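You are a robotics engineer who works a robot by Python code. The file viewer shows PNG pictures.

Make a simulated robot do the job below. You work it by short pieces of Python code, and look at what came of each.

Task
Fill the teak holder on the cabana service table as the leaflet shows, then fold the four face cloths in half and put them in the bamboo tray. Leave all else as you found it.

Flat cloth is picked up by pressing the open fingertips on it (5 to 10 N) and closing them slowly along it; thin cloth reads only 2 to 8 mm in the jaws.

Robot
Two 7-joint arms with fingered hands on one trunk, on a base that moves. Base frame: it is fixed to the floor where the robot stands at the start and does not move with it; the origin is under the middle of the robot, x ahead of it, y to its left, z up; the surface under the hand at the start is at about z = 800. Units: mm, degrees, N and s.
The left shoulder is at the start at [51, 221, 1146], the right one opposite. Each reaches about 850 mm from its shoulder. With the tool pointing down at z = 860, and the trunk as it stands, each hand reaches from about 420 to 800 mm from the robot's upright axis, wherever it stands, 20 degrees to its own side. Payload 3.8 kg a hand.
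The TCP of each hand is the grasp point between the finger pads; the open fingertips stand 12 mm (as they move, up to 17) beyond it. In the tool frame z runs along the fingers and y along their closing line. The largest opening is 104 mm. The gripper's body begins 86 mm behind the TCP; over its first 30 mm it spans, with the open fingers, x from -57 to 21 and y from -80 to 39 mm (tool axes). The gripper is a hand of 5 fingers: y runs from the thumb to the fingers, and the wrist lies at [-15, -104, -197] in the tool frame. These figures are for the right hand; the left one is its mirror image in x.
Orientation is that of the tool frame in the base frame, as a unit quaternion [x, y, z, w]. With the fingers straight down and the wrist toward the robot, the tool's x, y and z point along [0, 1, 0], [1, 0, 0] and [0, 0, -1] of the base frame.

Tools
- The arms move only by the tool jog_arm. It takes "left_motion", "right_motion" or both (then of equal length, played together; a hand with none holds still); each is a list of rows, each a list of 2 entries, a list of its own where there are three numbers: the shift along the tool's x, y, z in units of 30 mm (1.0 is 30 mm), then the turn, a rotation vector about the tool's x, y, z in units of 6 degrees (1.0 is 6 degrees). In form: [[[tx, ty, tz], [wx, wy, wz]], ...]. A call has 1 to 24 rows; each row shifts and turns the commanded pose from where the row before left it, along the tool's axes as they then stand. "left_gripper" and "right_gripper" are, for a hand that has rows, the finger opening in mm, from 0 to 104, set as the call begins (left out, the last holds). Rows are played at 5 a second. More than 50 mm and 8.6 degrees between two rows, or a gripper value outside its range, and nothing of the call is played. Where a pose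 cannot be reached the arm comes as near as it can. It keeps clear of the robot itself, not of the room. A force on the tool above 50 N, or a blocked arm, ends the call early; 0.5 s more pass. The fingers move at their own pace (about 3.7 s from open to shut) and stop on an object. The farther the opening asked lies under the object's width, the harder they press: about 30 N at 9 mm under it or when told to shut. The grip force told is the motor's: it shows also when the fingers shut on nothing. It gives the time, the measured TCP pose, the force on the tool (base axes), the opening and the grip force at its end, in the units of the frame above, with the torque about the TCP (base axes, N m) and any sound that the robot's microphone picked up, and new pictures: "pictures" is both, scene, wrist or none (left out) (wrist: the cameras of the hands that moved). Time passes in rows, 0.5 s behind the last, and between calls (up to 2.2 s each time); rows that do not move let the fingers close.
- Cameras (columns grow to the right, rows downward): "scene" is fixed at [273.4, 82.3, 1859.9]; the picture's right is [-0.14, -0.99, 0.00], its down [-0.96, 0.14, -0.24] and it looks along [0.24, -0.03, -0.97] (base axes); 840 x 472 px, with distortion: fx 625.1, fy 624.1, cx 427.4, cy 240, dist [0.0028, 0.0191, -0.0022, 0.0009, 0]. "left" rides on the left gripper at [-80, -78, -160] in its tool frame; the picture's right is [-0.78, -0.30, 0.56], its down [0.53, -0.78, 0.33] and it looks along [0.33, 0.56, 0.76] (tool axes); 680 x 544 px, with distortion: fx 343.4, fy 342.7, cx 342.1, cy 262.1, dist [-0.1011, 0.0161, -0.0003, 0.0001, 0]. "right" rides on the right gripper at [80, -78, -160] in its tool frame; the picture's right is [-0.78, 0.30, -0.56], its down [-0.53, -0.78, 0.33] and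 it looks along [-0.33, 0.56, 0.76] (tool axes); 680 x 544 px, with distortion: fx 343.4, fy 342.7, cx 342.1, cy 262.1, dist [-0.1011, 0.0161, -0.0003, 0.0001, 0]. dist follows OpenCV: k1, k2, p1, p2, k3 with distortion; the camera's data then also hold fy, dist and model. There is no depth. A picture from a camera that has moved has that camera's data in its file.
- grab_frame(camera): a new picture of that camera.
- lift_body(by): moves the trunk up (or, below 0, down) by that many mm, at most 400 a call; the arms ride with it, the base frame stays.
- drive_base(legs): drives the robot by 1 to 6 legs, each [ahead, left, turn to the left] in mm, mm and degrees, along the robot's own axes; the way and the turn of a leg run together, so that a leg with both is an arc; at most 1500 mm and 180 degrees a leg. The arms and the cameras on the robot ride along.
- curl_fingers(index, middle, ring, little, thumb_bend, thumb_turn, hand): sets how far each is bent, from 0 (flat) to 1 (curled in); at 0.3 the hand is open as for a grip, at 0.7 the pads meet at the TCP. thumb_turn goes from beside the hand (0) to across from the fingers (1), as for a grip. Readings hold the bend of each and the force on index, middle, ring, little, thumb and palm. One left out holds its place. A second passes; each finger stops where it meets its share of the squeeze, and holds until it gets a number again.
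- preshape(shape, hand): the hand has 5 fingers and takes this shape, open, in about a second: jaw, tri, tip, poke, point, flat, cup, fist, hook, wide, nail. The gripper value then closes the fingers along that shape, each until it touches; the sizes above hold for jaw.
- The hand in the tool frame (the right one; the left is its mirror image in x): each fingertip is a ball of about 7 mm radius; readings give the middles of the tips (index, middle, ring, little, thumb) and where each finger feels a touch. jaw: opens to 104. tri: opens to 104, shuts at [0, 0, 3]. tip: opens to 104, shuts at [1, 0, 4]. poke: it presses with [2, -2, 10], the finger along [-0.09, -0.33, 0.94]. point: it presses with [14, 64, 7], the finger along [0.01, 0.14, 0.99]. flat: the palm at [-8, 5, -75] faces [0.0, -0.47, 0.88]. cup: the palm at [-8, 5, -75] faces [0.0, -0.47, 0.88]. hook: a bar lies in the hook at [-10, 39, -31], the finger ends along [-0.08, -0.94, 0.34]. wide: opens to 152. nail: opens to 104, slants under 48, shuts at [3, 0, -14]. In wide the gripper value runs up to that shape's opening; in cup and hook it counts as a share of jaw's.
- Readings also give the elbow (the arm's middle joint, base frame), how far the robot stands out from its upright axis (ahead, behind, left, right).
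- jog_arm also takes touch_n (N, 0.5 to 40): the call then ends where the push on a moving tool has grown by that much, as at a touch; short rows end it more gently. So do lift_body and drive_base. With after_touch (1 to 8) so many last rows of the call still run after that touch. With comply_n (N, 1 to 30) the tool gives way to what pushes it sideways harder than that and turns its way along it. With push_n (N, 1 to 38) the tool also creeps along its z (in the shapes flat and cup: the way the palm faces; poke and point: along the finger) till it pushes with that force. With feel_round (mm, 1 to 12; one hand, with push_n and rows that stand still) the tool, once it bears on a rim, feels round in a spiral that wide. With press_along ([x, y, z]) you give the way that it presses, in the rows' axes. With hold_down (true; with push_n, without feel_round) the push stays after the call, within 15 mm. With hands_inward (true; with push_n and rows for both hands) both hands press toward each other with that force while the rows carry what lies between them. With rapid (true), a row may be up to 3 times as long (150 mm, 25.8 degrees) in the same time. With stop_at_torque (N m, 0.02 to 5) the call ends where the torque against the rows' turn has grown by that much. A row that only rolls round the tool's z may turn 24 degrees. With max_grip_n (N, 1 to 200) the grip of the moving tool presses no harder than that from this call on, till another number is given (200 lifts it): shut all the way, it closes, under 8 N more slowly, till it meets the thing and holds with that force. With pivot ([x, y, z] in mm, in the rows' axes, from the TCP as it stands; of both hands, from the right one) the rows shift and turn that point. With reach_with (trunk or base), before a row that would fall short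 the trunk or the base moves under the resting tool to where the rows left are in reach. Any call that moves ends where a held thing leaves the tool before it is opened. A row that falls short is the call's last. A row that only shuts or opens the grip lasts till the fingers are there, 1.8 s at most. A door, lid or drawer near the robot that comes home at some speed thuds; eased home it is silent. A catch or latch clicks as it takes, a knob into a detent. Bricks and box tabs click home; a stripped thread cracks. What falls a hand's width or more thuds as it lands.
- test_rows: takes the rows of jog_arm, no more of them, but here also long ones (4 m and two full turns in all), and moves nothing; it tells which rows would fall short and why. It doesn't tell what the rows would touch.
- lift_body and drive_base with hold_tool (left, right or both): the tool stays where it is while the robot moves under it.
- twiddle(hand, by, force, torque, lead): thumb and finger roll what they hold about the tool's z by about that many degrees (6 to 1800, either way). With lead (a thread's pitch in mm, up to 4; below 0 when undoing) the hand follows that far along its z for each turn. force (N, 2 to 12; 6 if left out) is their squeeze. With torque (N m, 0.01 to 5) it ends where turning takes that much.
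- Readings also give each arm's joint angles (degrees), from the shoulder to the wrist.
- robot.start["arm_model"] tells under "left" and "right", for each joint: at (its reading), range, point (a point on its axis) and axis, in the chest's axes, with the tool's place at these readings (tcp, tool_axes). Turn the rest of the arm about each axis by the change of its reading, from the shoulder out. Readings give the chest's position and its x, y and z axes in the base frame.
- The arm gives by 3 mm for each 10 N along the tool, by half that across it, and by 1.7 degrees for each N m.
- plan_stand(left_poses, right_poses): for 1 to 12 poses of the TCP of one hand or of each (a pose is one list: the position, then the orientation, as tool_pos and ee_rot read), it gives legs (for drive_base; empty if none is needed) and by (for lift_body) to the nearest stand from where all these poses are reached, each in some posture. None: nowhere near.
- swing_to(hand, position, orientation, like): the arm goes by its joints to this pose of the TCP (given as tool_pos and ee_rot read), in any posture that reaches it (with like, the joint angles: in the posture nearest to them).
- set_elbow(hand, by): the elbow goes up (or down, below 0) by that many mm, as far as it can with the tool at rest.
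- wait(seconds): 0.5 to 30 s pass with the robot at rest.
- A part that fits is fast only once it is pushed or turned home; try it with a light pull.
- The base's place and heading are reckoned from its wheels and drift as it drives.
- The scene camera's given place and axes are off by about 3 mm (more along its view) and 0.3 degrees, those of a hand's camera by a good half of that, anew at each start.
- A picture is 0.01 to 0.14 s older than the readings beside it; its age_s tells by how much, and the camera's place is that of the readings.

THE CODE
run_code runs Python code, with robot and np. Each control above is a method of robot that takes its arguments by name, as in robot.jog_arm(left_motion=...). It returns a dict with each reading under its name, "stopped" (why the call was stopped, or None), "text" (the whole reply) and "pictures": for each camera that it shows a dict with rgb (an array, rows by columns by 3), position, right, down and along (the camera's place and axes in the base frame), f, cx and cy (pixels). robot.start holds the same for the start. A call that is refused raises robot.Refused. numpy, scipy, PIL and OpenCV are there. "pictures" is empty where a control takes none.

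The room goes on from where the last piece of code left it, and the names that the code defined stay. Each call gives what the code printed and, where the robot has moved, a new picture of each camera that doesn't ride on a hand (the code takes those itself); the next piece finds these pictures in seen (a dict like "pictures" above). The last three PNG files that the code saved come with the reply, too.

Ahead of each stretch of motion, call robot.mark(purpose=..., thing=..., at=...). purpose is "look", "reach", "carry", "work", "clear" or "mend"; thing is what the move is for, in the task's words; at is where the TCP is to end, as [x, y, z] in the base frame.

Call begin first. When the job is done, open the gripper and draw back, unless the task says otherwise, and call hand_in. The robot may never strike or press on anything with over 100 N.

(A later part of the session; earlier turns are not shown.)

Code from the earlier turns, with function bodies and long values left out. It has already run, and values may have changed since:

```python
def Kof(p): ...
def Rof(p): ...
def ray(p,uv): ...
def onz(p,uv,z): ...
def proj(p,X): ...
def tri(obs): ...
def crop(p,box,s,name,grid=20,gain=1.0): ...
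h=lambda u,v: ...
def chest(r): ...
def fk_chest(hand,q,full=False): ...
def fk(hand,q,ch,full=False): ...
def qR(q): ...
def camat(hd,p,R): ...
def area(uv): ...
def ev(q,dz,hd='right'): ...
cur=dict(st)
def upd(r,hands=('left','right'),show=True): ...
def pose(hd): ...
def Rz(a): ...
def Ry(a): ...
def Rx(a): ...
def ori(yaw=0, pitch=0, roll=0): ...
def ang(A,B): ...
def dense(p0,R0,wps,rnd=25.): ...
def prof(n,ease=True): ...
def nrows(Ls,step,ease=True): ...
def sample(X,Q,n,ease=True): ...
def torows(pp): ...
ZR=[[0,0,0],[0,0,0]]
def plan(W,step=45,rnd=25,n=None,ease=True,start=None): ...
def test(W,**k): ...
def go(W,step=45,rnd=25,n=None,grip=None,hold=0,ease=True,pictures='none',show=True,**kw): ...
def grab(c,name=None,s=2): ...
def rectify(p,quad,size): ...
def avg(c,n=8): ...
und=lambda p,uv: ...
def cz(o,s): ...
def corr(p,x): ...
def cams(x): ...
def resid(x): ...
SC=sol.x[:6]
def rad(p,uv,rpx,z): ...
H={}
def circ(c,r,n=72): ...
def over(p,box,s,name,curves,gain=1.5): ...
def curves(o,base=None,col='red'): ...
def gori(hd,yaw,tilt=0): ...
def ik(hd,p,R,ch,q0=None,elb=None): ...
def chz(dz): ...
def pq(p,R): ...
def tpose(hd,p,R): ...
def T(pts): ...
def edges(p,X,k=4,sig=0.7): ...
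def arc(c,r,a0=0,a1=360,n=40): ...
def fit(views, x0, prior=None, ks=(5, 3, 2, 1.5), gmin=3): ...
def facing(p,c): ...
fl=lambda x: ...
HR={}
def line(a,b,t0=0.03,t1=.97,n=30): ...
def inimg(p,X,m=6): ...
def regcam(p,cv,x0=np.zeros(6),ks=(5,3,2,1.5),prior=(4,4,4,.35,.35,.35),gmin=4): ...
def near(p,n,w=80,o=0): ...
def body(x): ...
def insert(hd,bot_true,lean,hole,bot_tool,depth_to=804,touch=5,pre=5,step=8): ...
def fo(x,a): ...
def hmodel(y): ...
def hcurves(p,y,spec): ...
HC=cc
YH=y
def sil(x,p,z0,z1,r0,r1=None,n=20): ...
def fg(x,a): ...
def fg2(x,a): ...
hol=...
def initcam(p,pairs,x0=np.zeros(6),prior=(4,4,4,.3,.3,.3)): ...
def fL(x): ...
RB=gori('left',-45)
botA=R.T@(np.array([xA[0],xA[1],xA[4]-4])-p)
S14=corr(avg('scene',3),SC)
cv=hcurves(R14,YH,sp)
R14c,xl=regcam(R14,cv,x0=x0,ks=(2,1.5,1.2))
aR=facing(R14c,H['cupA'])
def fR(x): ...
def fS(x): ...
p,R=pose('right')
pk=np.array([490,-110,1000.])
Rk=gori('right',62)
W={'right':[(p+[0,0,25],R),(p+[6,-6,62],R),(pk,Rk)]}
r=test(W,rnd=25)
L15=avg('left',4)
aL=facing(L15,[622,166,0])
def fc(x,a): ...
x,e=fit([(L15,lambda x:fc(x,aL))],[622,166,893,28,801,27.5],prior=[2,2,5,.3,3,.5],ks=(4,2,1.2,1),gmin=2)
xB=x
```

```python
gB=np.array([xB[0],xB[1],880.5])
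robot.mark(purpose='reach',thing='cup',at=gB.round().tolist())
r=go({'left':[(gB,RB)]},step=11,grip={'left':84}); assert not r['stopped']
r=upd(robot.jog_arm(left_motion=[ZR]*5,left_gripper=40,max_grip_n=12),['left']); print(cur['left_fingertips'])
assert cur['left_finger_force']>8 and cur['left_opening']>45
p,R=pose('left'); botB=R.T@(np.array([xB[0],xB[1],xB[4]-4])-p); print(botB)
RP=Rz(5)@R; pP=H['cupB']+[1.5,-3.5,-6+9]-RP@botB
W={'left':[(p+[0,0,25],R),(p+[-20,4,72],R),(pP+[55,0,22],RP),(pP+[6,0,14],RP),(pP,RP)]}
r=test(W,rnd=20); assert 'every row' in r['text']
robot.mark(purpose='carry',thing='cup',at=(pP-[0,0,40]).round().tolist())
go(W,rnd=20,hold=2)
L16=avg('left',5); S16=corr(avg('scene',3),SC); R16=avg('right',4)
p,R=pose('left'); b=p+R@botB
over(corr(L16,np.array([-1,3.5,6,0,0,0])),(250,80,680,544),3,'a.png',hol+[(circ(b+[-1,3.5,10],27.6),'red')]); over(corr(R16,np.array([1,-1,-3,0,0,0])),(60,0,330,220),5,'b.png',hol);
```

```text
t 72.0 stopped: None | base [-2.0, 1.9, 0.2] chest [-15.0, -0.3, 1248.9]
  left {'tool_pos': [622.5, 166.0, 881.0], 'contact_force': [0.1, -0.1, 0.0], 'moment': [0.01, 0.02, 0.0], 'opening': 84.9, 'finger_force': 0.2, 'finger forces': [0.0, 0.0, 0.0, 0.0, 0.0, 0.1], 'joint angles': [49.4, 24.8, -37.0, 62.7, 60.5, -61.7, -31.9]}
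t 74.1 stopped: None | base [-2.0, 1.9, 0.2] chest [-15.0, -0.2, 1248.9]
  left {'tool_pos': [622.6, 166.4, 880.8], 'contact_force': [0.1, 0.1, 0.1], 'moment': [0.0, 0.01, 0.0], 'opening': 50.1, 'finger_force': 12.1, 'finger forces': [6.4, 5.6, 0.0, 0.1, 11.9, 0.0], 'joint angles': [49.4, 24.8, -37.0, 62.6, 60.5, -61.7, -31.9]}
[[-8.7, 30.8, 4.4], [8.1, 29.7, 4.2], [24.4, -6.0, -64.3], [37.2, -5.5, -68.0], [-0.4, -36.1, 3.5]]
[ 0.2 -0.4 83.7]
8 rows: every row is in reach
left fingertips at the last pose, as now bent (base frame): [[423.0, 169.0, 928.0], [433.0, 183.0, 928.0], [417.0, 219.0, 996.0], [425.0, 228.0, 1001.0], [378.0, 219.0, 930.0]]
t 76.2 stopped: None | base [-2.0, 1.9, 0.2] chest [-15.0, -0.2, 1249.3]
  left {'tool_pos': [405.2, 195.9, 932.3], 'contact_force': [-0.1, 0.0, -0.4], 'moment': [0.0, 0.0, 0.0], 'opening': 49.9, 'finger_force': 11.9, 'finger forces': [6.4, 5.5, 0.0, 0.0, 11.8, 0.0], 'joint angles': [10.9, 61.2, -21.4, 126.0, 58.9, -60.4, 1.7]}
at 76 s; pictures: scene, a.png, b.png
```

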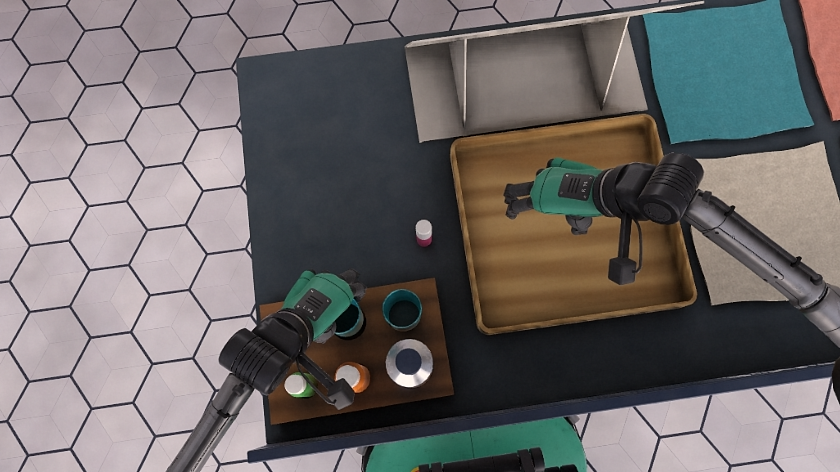

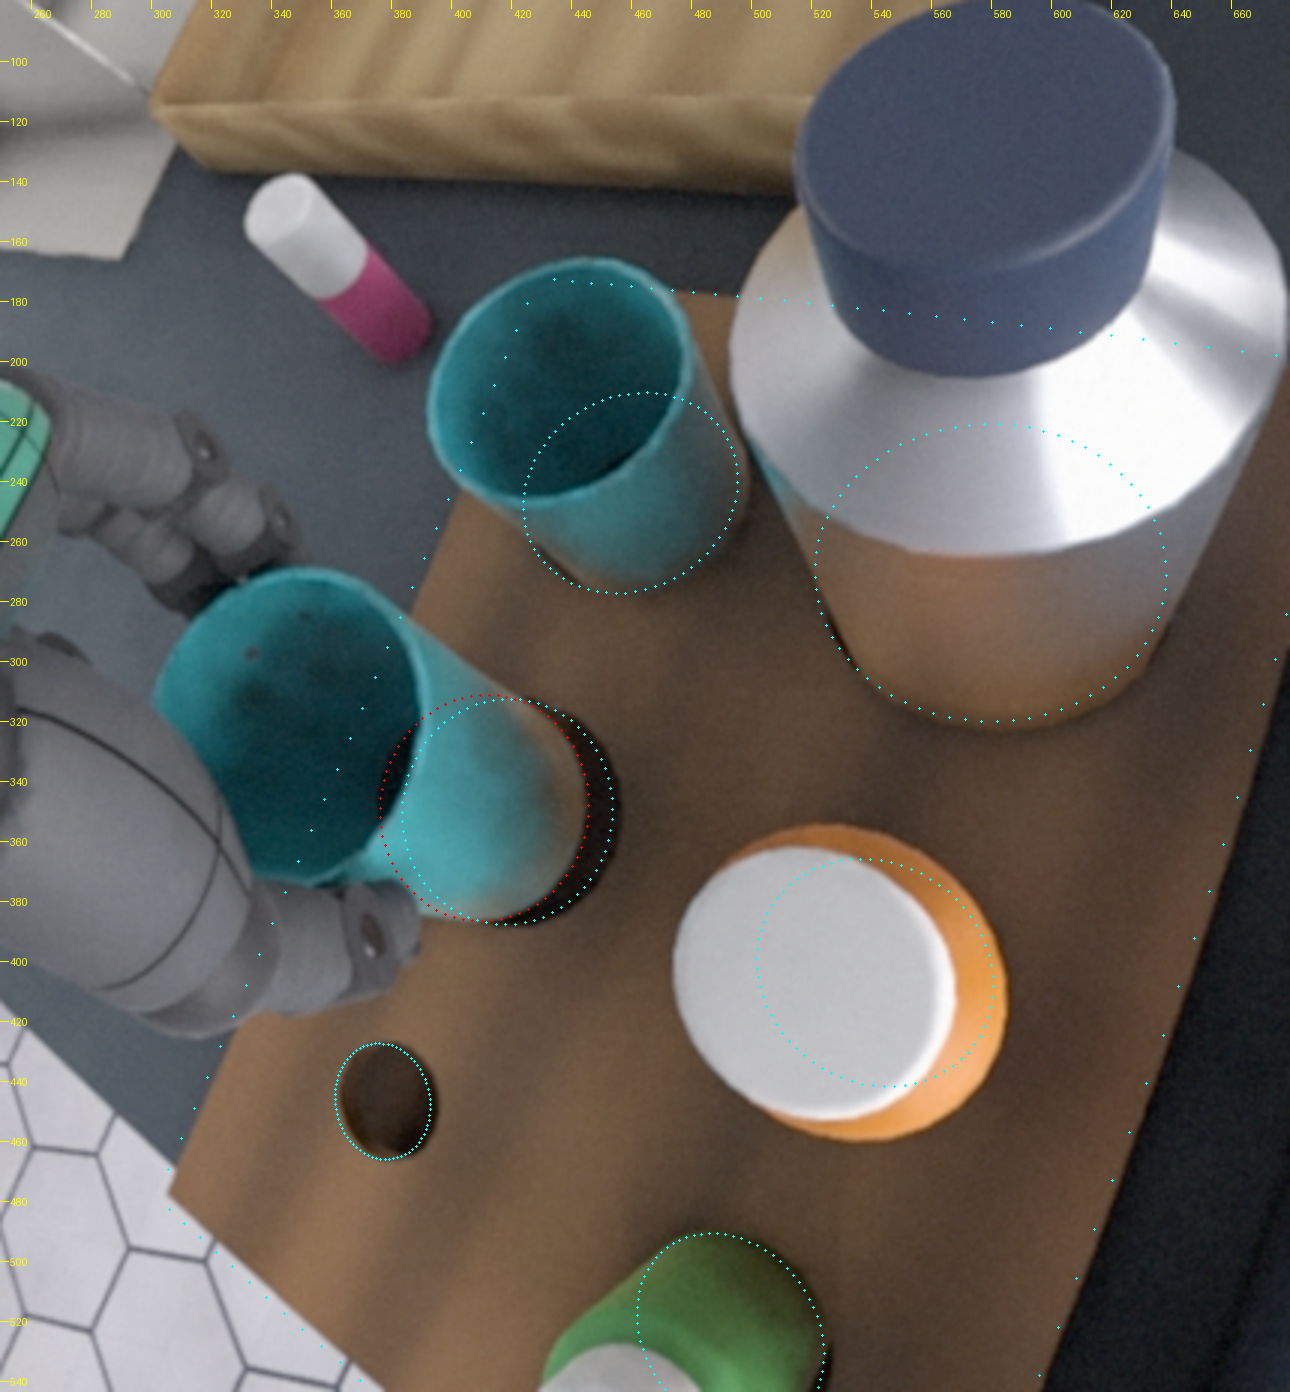

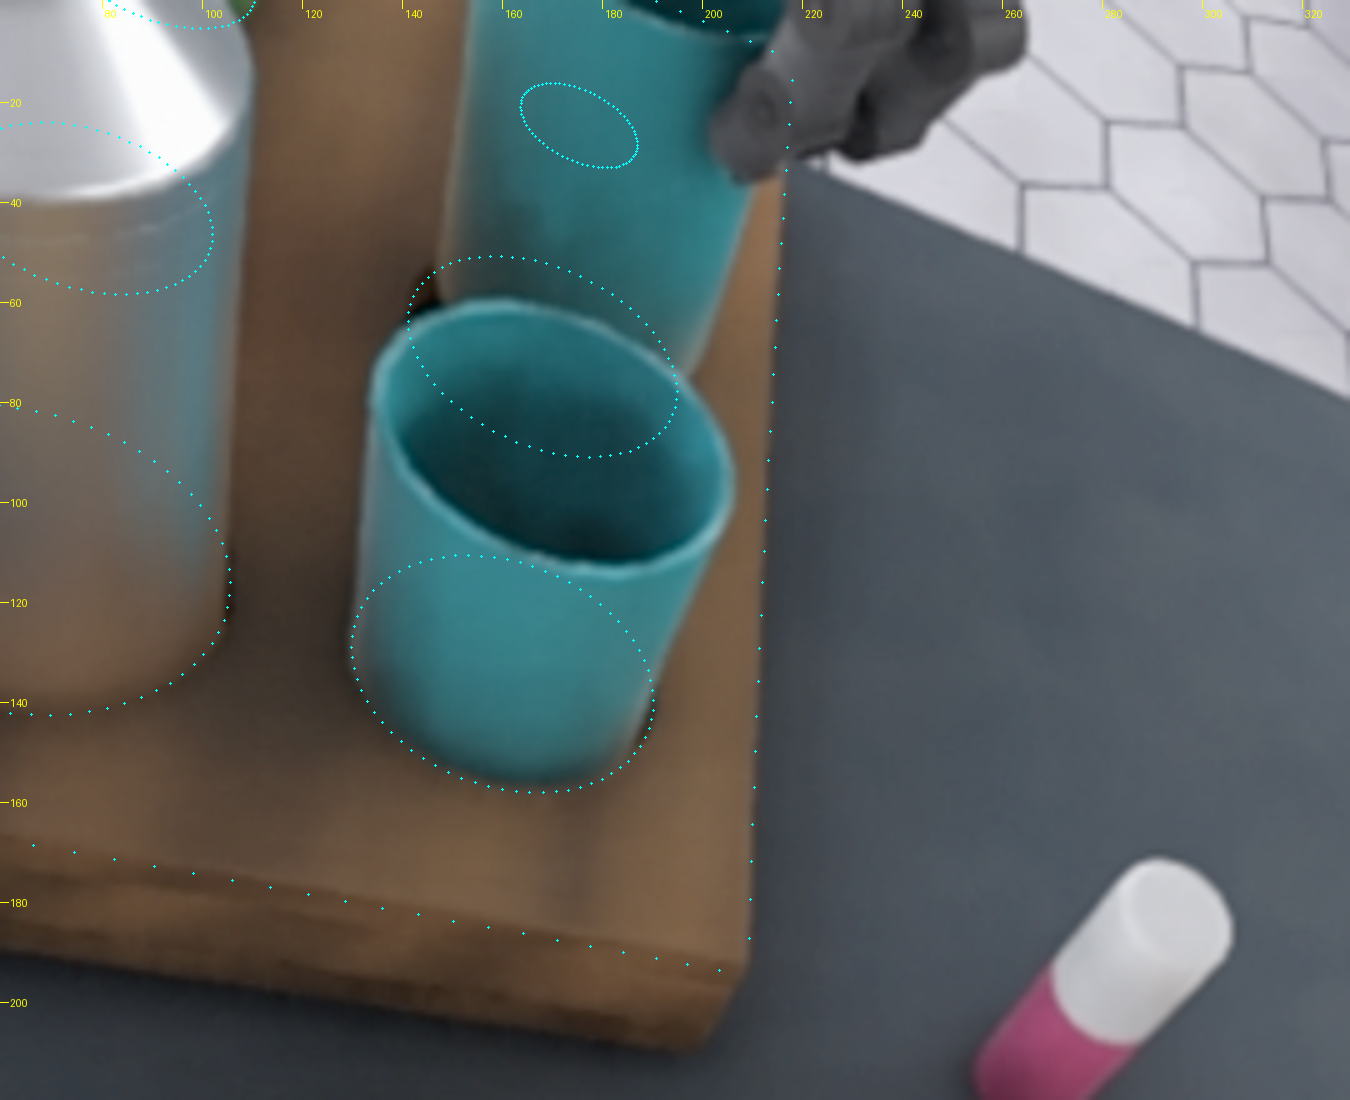

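```python
x0=initcam(L16,[(HC['FL'],(305,477.3)),(H['pink'],(378.7,445.8)),(H['cupB'],(421.5,349.5))],np.array([0,3,6,0,0,0.])); print(x0)
sp=[('cupB',65),('pink',85),('FL','FR',.02,.17),('FL','FR',.58,.7),('NR','NL',.25,.75),('FL','NL',.03,.3),('FR','NR',.26,.33)]
cv=hcurves(L16,YH,sp); L16c,xl=regcam(L16,cv,x0=x0,ks=(2,1.5,1.2)); print(xl.round(2).tolist())
cvR=hcurves(R16,YH,[('FL','FR',.3,.98),('FR','NR',.03,.9),('cupA',60)])
R16c,xr2=regcam(R16,cvR,x0=[1,0,-3,0,0,0],ks=(2.5,1.5,1.2)); print(xr2.round(2).tolist())
bt=L16c['position']+Rof(L16c)@Rof(L16).T@(b-L16['position']); print('predicted',bt)
aL=facing(L16c,H['cupB']); aS=facing(S16,H['cupB'])
def fL(x): B=body(x); return [B(4,x[7],aL-70,aL+70),B(x[5],x[6]+2.1,aL+100,aL+170),B(x[5],x[6],aL-35,aL+60)]+[sil(x,L16c,10,60,x[7]+.15,x[7]+1.5)[1]]
def fS(x): B=body(x); return [B(4,x[7],aS-40,aS+60)]
def fR(x): return sil(x,R16c,12,55,x[7]+.2,x[7]+1.3)
x,e=fit([(L16c,fL),(S16,fS),(R16c,fR)],np.r_[bt,0,0,96,27.8,27.6],prior=[9,9,2,3,3,1.5,.4,.4],ks=(3,2,1.2,1)); print(x.round(2).tolist(),e,'hole',H['cupB']); xb=x
over(L16c,(280,240,500,490),5,'a.png',[(c,'red') for c in fL(x)]+[(c,'cyan') for c in cv]); over(S16,(320,285,390,350),11,'b.png',[(c,'red') for c in fS(x)]+[(circ(H[n],HR[n]),'cyan') for n in H]); over(R16c,(100,0,260,220),4,'c.png',[(c,'red') for c in fR(x)]+[(c,'cyan') for c in cvR]);
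```

```text
[ 0.4  3.9  8.2 -0.1 -0.1  0.5]
[0.4, 1.84, 7.91, 0.35, -0.02, 0.41]
[0.66, -1.3, -4.3, -0.01, 0.04, -0.22]
predicted [405.3 200.6 856.7]
[406.71, 200.93, 854.24, 1.15, -0.04, 95.81, 28.61, 27.78] 0.22 hole [403.8 199.1 845. ]
at 76 s; pictures: a.png, b.png, c.png
```

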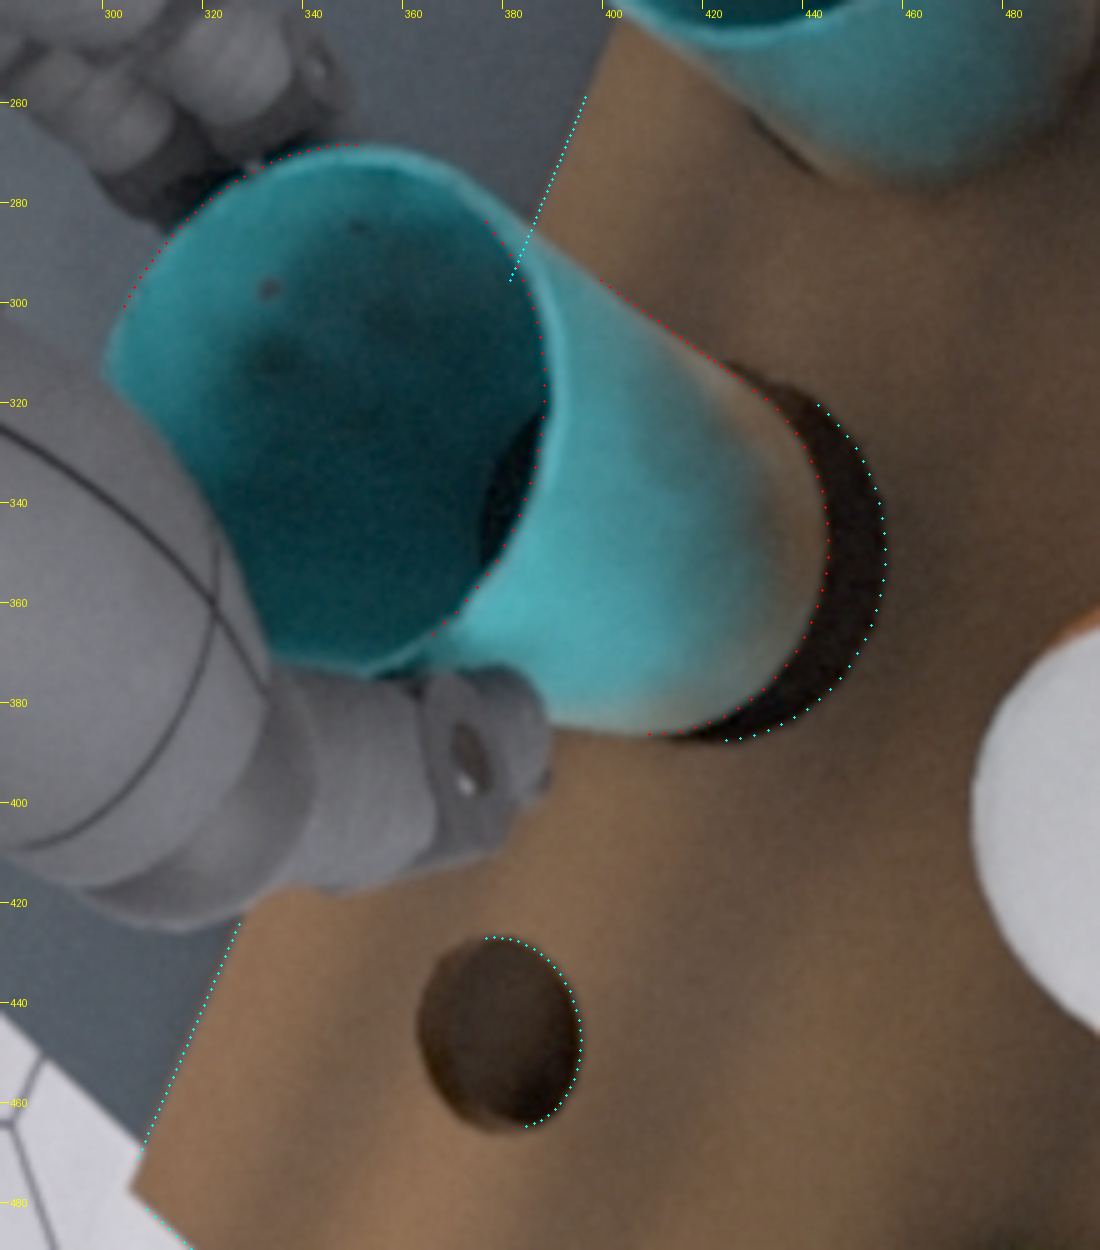

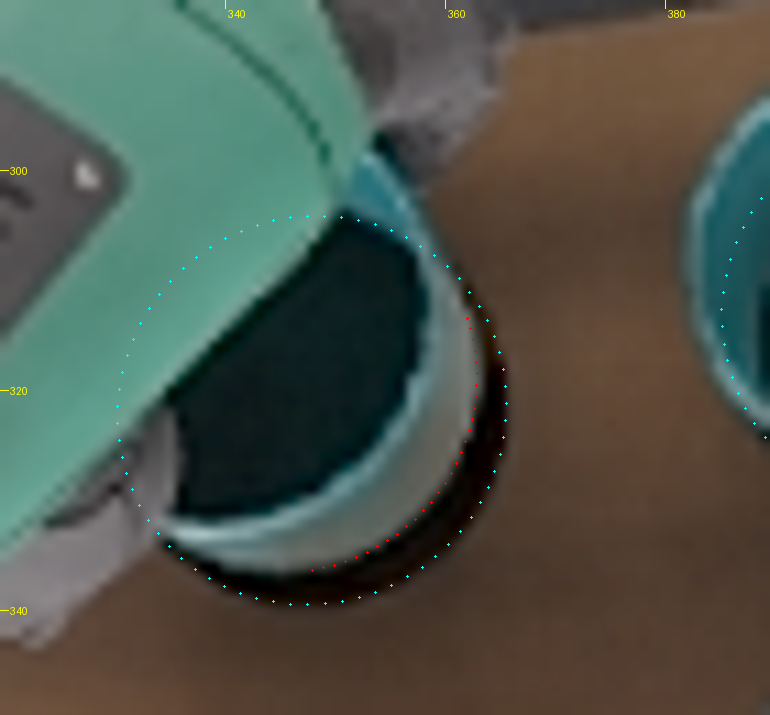

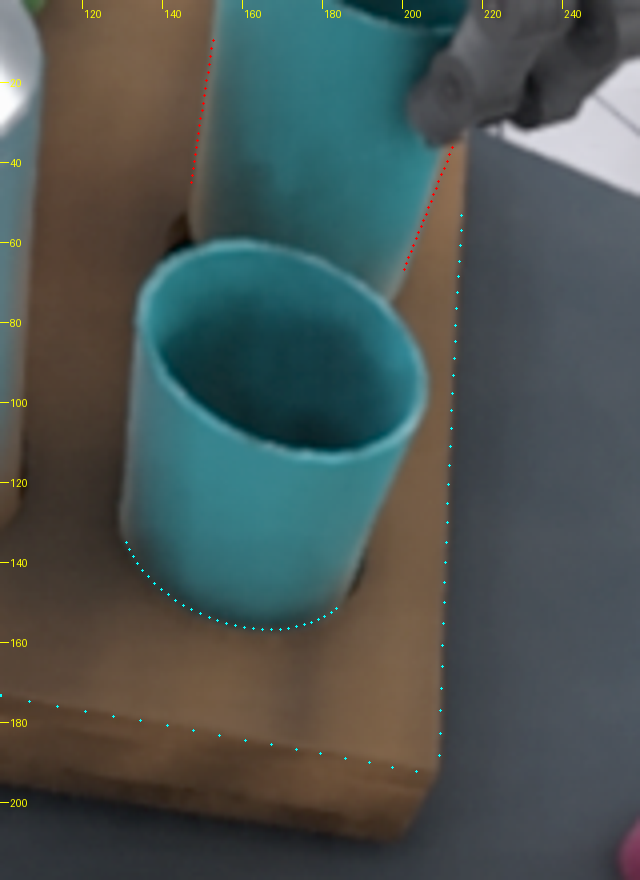

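```python
r=insert('left',np.array([406.5,200.7,855.]),(1.0,0),H['cupB'],botB,depth_to=806,touch=4,pre=6)
crop(avg('left',2),(250,180,520,470),4,'a.png',gain=1.5)
```

```text
t 79.0 stopped: stopped in row 8 (left hand): the force on the tool changed by as much as was asked; the commanded pose now lies on the row's line, as far along as the tool got | base [-1.9, 1.9, 0.2] chest [-14.7, -0.1, 1249.2]
  left {'tool_pos': [403.5, 195.8, 891.4], 'contact_force': [-0.4, -0.3, 0.0], 'moment': [0.03, -0.04, 0.03], 'opening': 49.5, 'finger_force': 11.6, 'finger forces': [6.4, 5.1, 0.1, 0.0, 11.6, 0.1], 'joint angles': [7.4, 59.5, -23.6, 122.3, 56.5, -54.9, -0.9]}
foot now at z 814.1 aim [402.5 195.7 883.3] | t: 79.0
left_tool_pos: [403.5, 195.8, 891.4]
left_ee_rot: [0.906, 0.423, -0.006, 0.007]
left_contact_force: [-0.4, -0.3, 0.0]
left_moment: [0.03, -0.04, 0.03]
left_opening: 49.5
left_finger_force: 11.6
left_shape: tri
left_bend: [0.52, 0.52, 1.0, 1.0, 0.49, 1.0]
left_finger forces: [6.4, 5.1, 0.1, 0
at 79 s; pictures: scene, a.png
```

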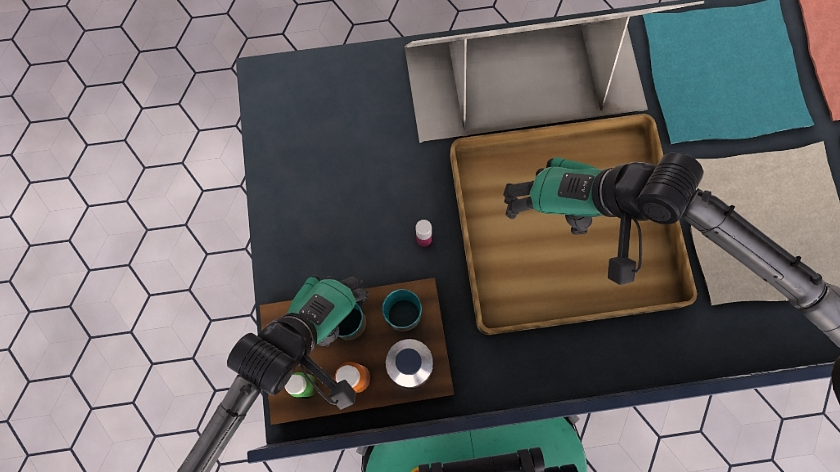

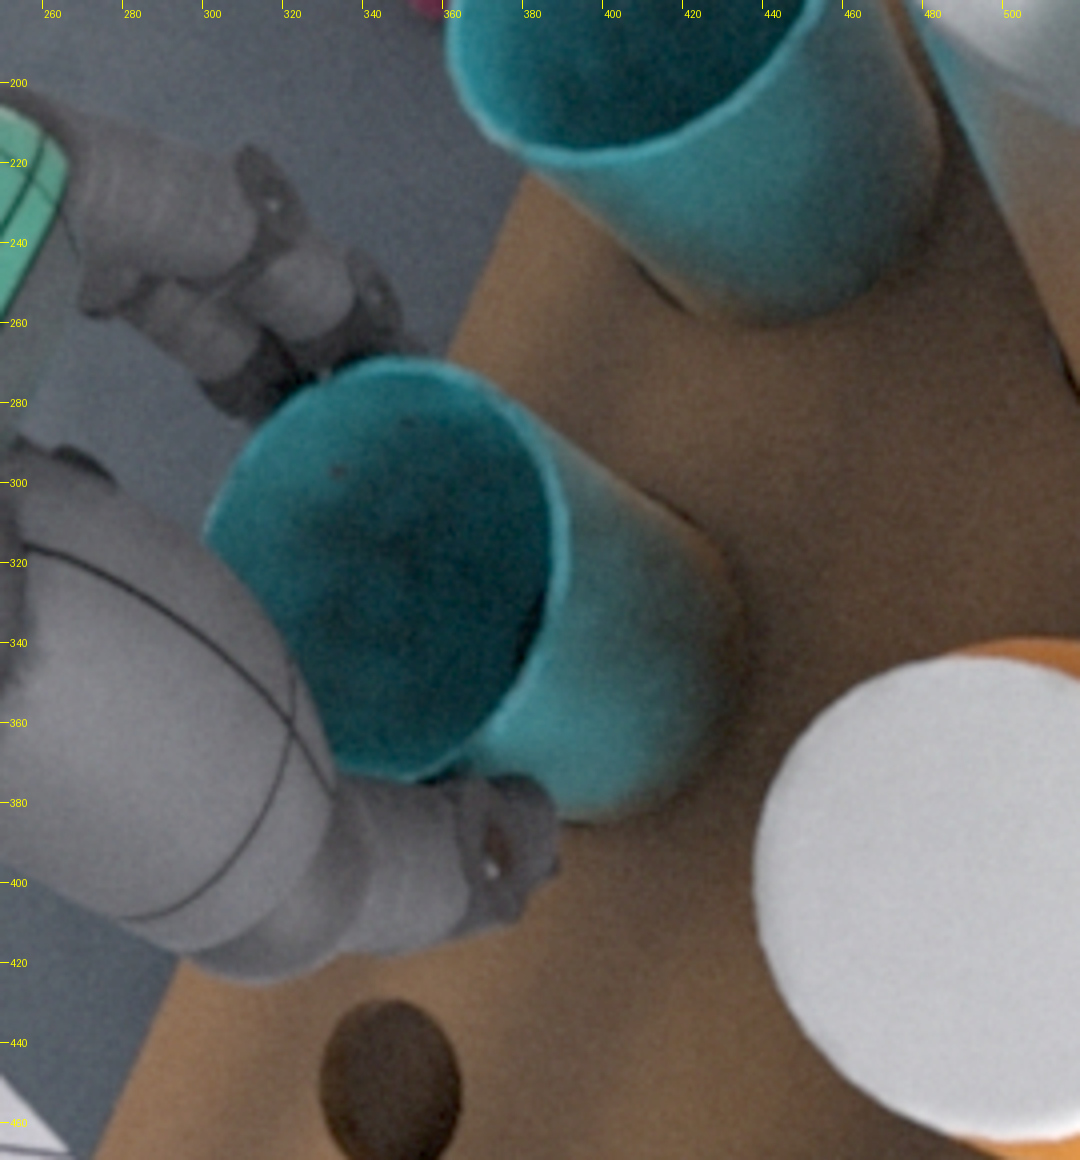

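```python
p,R=pose('left')
RK=gori('left',-28); preK=np.array([534,54,915.])
robot.mark(purpose='clear',thing='cup',at=(p+[0,0,50]).round().tolist())
upd(robot.jog_arm(left_motion=[ZR]*2,left_gripper=74),['left'])
W={'left':[(p+[0,0,25],R),(p+[8,-4,58],R),(np.array([520,80,945.]),RK),(preK,RK)]}
r=test(W,rnd=22); assert 'every row' in r['text']
robot.mark(purpose='reach',thing='pink stick',at=[534,54,871])
go(W,rnd=22)
L17=avg('left',4); aL=facing(L17,[534,54,0])
def fk_(x,a): c=np.array([x[0],x[1],0]); return [arc(c+[0,0,x[2]],x[3],a+100,a+260),arc(c+[0,0,x[4]],x[3],a-70,a+70),arc(c+[0,0,x[5]],x[6],a-70,a+70)]
x,e=fit([(L17,lambda x:fk_(x,aL))],[534,54,881,13,845,799,13],prior=[1.5,1.5,5,.4,5,3,.4],ks=(4,2,1.2,1),gmin=2); print(x.round(2).tolist(),e); xK=x
over(L17,(320,280,480,400),8,'a.png',[(c,'red') for c in fk_(x,aL)],gain=2)
```

```text
t 80.7 stopped: None | base [-2.0, 1.9, 0.2] chest [-15.2, -0.2, 1249.3]
  left {'tool_pos': [402.3, 196.1, 891.2], 'contact_force': [0.0, -0.2, 0.0], 'moment': [0.02, 0.01, 0.0], 'opening': 74.5, 'finger_force': 0.1, 'finger forces': [0.0, 0.1, 0.0, 0.1, 0.0, 0.1], 'joint angles': [7.1, 59.7, -23.5, 122.5, 56.4, -54.8, -0.8]}
8 rows: every row is in reach
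left fingertips at the last pose, as now bent (base frame): [[569.0, 25.0, 912.0], [577.0, 40.0, 912.0], [538.0, 79.0, 972.0], [543.0, 90.0, 978.0], [494.0, 75.0, 913.0]]
t 82.8 stopped: None | base [-2.0, 1.9, 0.2] chest [-15.3, -0.1, 1249.3]
  left {'tool_pos': [533.3, 53.7, 916.2], 'contact_force': [-0.1, 0.0, 0.2], 'moment': [0.0, 0.01, 0.0], 'opening': 74.8, 'finger_force': 0.1, 'finger forces': [0.1, 0.0, 0.0, 0.0, 0.1, 0.0], 'joint angles': [39.4, 24.5, -43.3, 96.8, 32.3, -71.4, 16.5]}
[533.55, 53.27, 878.75, 13.33, 845.97, 799.3, 13.26] 0.1
at 83 s; pictures: scene, a.png
```

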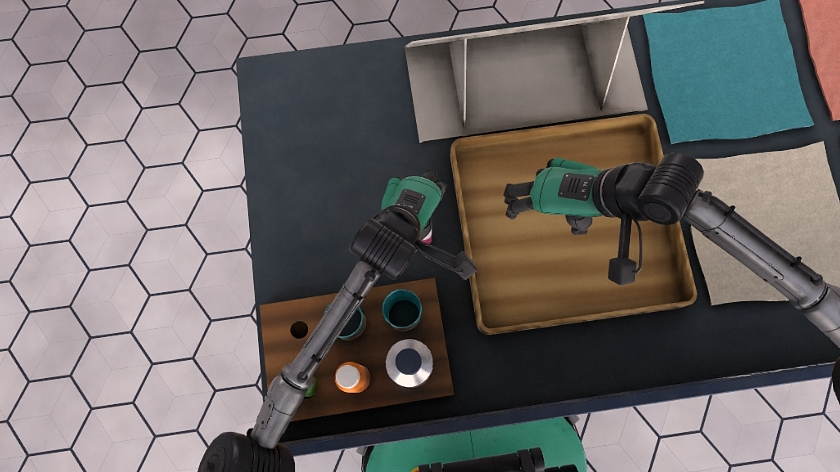

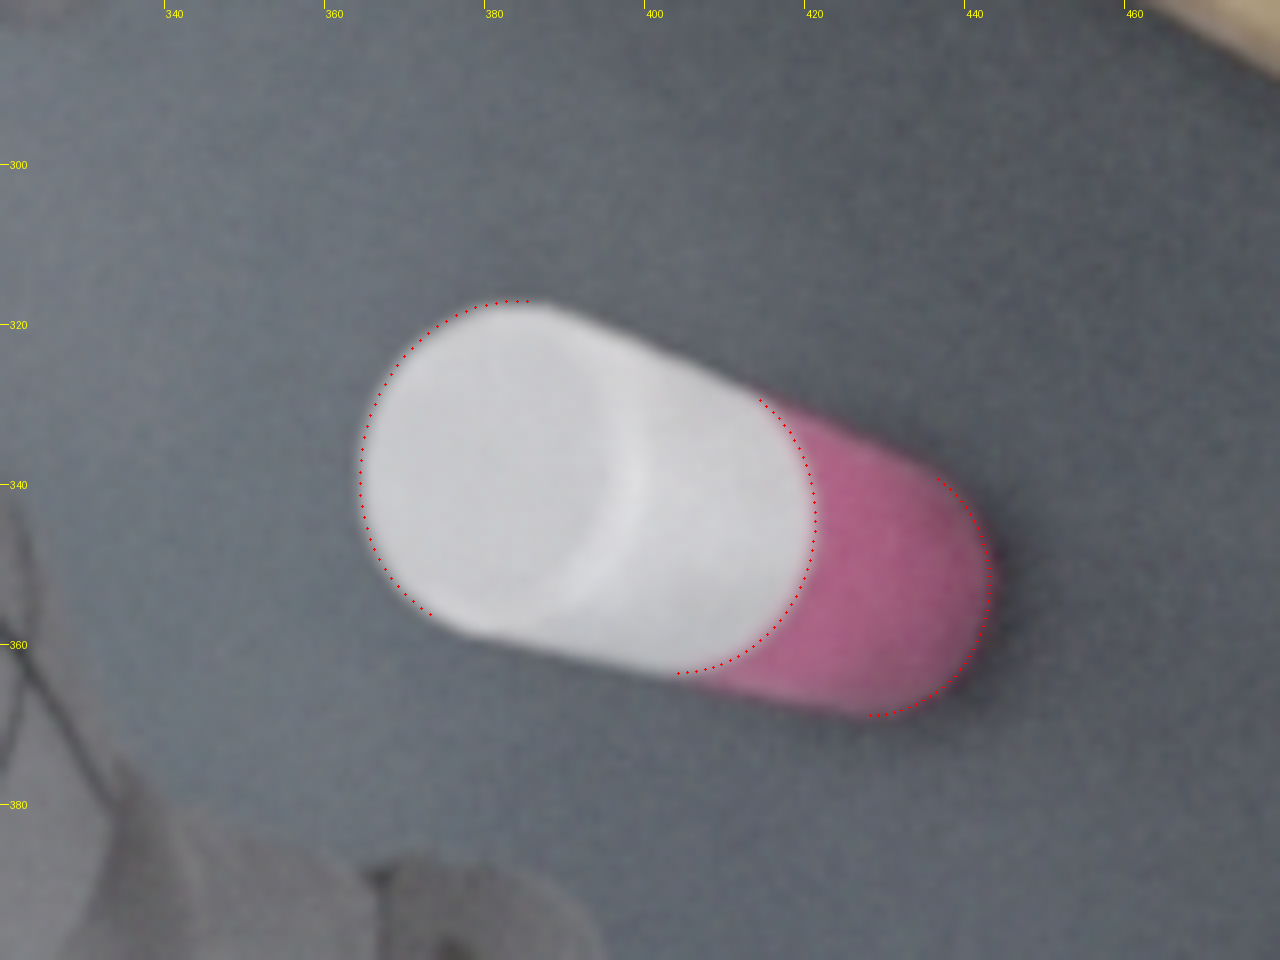

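```python
gK=np.array([xK[0],xK[1],869.])
r=go({'left':[(gK,RK)]},step=14,grip={'left':46}); assert not r['stopped']
r=upd(robot.jog_arm(left_motion=[ZR]*5,left_gripper=5,max_grip_n=14),['left']); print(cur['left_fingertips'])
assert cur['left_finger_force']>8 and cur['left_opening']>12
p,R=pose('left'); botK=R.T@(np.array([xK[0],xK[1],xK[5]-3.5])-p); print(botK)
RP=Rz(3)@R; pP=H['pink']+[0,-3.5,-7+8]-RP@botK
W={'left':[(p+[0,0,22],R),(p+[-3,25,62],R),(np.array([505,240,pP[2]+20]),RP),(pP+[50,2,18],RP),(pP+[6,0,13],RP),(pP,RP)]}
r=test(W,rnd=20); assert 'every row' in r['text']
robot.mark(purpose='carry',thing='pink stick',at=(pP-[0,0,40]).round().tolist())
go(W,rnd=20,hold=2)
L18=avg('left',6); S18=corr(avg('scene',4),SC); R18=avg('right',4)
p,R=pose('left'); b=p+R@botK
over(corr(L18,np.array([0,3.5,7,0,0,0])),(250,80,680,544),3,'a.png',hol+[(circ(b+[0,3.5,10.5],13.2),'red')]); over(corr(R18,xr2),(100,0,260,100),7,'b.png',hol); over(S18,(270,300,340,360),11,'c.png',hol);
```

```text
t 84.6 stopped: None | base [-2.0, 1.9, 0.2] chest [-15.3, -0.2, 1249.3]
  left {'tool_pos': [533.9, 52.3, 868.4], 'contact_force': [-0.1, -0.1, 0.0], 'moment': [0.01, -0.01, 0.01], 'opening': 44.9, 'finger_force': 0.1, 'finger forces': [0.1, 0.0, 0.1, 0.0, 0.1, 0.0], 'joint angles': [35.8, 23.9, -44.6, 92.5, 29.9, -64.1, 15.5]}
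t 86.5 stopped: None | base [-2.0, 1.9, 0.2] chest [-15.1, -0.2, 1249.3]
  left {'tool_pos': [534.2, 52.4, 868.5], 'contact_force': [-0.2, 0.1, 0.1], 'moment': [-0.01, -0.01, 0.0], 'opening': 18.6, 'finger_force': 9.7, 'finger forces': [5.0, 4.0, 0.1, 0.0, 9.0, 0.1], 'joint angles': [35.8, 23.9, -44.6, 92.5, 29.9, -64.1, 15.5]}
[[-8.3, 15.2, 3.9], [8.9, 15.8, 4.1], [24.3, -5.9, -64.0], [35.8, -6.9, -68.6], [0.2, -16.7, 2.9]]
[ 0.5 -1.6 72.7]
10 rows: every row is in reach
left fingertips at the last pose, as now bent (base frame): [[415.0, 261.0, 915.0], [423.0, 277.0, 915.0], [409.0, 301.0, 983.0], [413.0, 311.0, 988.0], [389.0, 283.0, 916.0]]
t 89.2 stopped: None | base [-2.0, 1.9, 0.2] chest [-15.3, -0.1, 1248.3]
  left {'tool_pos': [404.1, 274.9, 919.4], 'contact_force': [0.3, 0.0, 0.0], 'moment': [0.01, 0.07, -0.01], 'opening': 18.2, 'finger_force': 9.9, 'finger forces': [5.9, 4.3, 0.0, 0.0, 9.5, 0.1], 'joint angles': [-10.3, 73.3, -4.7, 125.7, 57.7, -48.5, 13.8]}
at 89 s; pictures: scene, a.png, b.png, c.png
```

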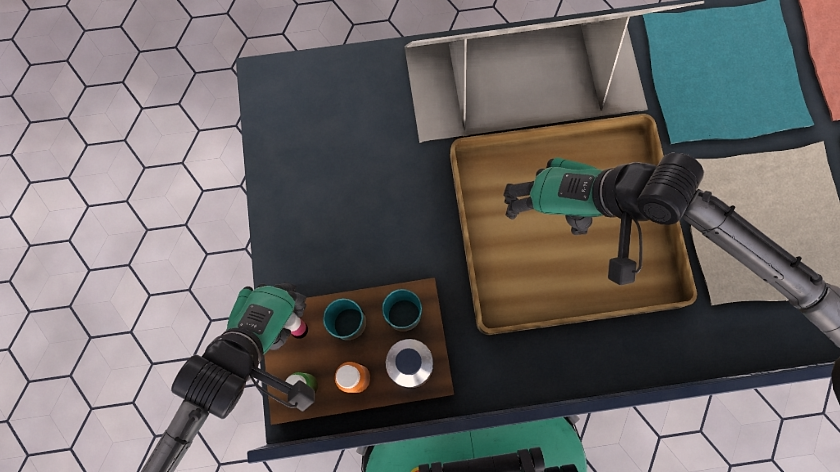

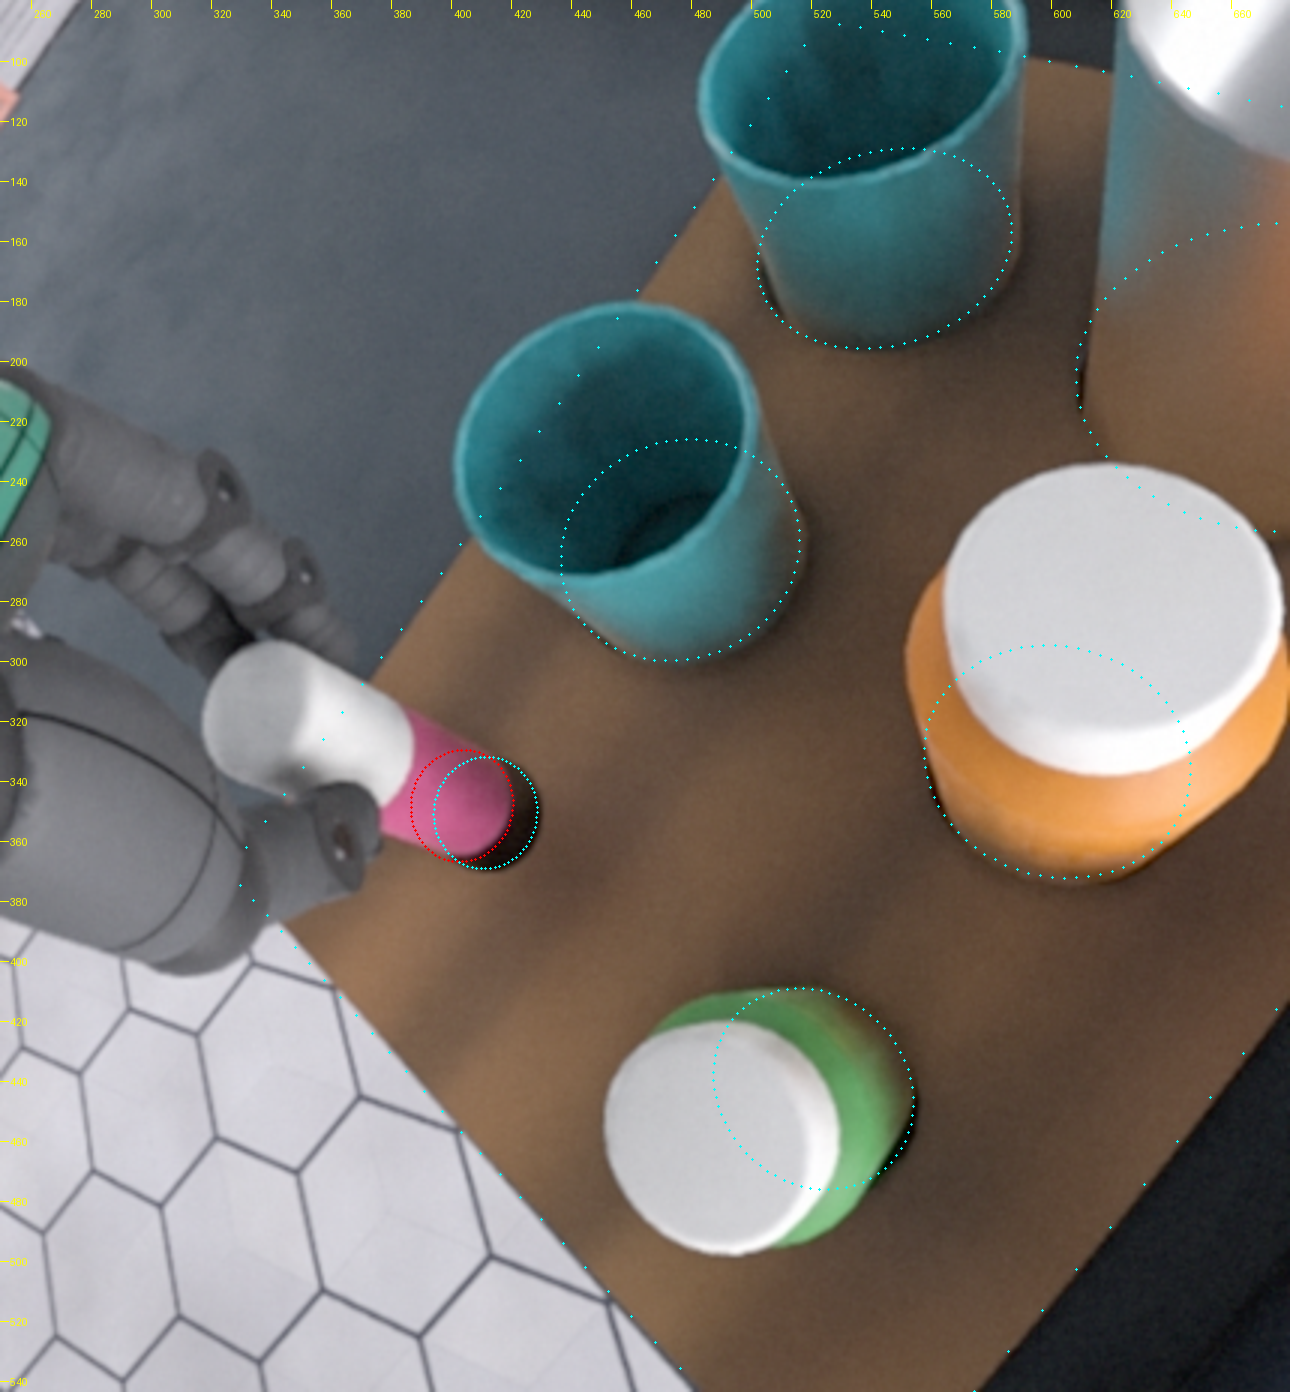

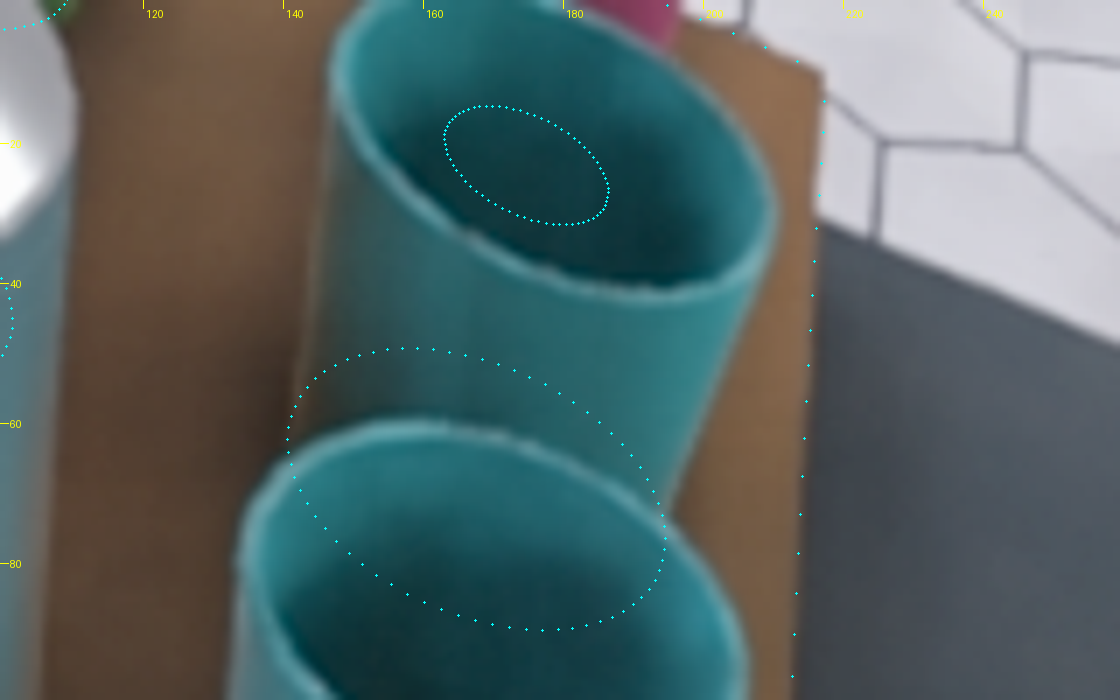

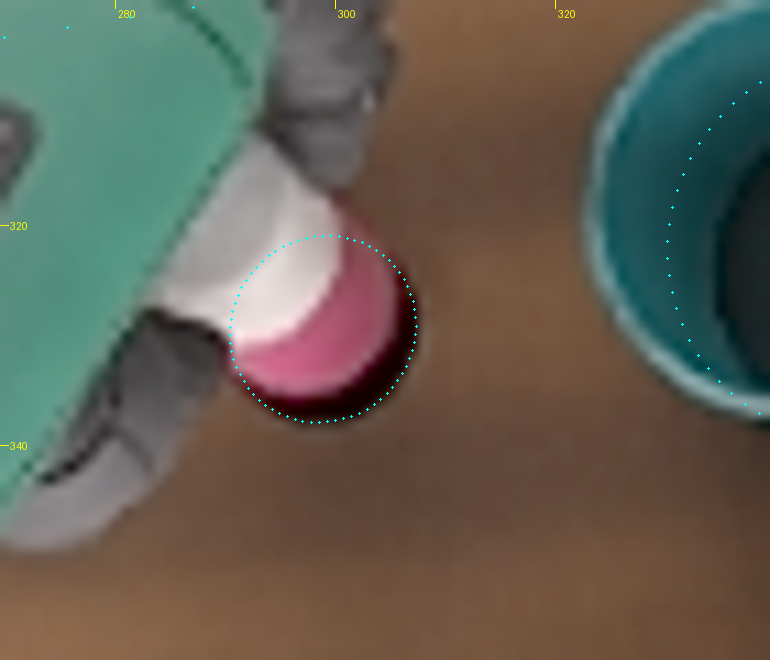

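```python
sp=[('pink',75),('FL','FR',.17,.33),('FL','FR',.62,.72),('NR','NL',.6,.95),('FL','NL',.05,.65),('FR','NR',.3,.4)]
cv=hcurves(L18,YH,sp); L18c,xl=regcam(L18,cv,x0=[.5,3,7,0,0,0],ks=(2.5,1.5,1.2)); print(xl.round(2).tolist())
bt=L18c['position']+Rof(L18c)@Rof(L18).T@(b-L18['position']); print('predicted',bt)
aL=facing(L18c,H['pink']); aS=facing(S18,H['pink'])
def fL(x): B=body(x); return [B(3.5,x[5],aL-70,aL+70),B(x[6],x[5]+.1,aL-40,aL+70),B(x[7],x[5]+.1,aL+100,aL+230)]+[sil(x,L18c,10,50,x[5])[1],sil(x,L18c,8,30,x[5])[0]]
def fS(x): B=body(x); return [B(3.5,x[5],aS-65,aS+65),B(x[6],x[5]+.1,aS-65,aS+65)]
x,e=fit([(L18c,fL),(S18,fS)],np.r_[bt+[.7,0,0],0,0,13.1,50.2,83],prior=[9,9,2,3,3,.3,1,1],ks=(3,2,1.2,1)); print(x.round(2).tolist(),e,'hole',H['pink']); xk=x
over(L18c,(300,270,460,400),8,'a.png',[(c,'red') for c in fL(x)]+[(c,'cyan') for c in cv]); over(S18,(275,305,320,350),16,'b.png',[(c,'lime') for c in fS(x)]+[(circ(H[n],HR[n]),'cyan') for n in H]);
```

```text
[0.74, 2.09, 7.78, 0.28, -0.02, 0.31]
predicted [403.7 279.6 854.7]
[403.63, 278.69, 855.68, 1.6, 3.72, 13.12, 50.7, 83.8] 0.1 hole [402.5 279.  845. ]
at 89 s; pictures: a.png, b.png
```

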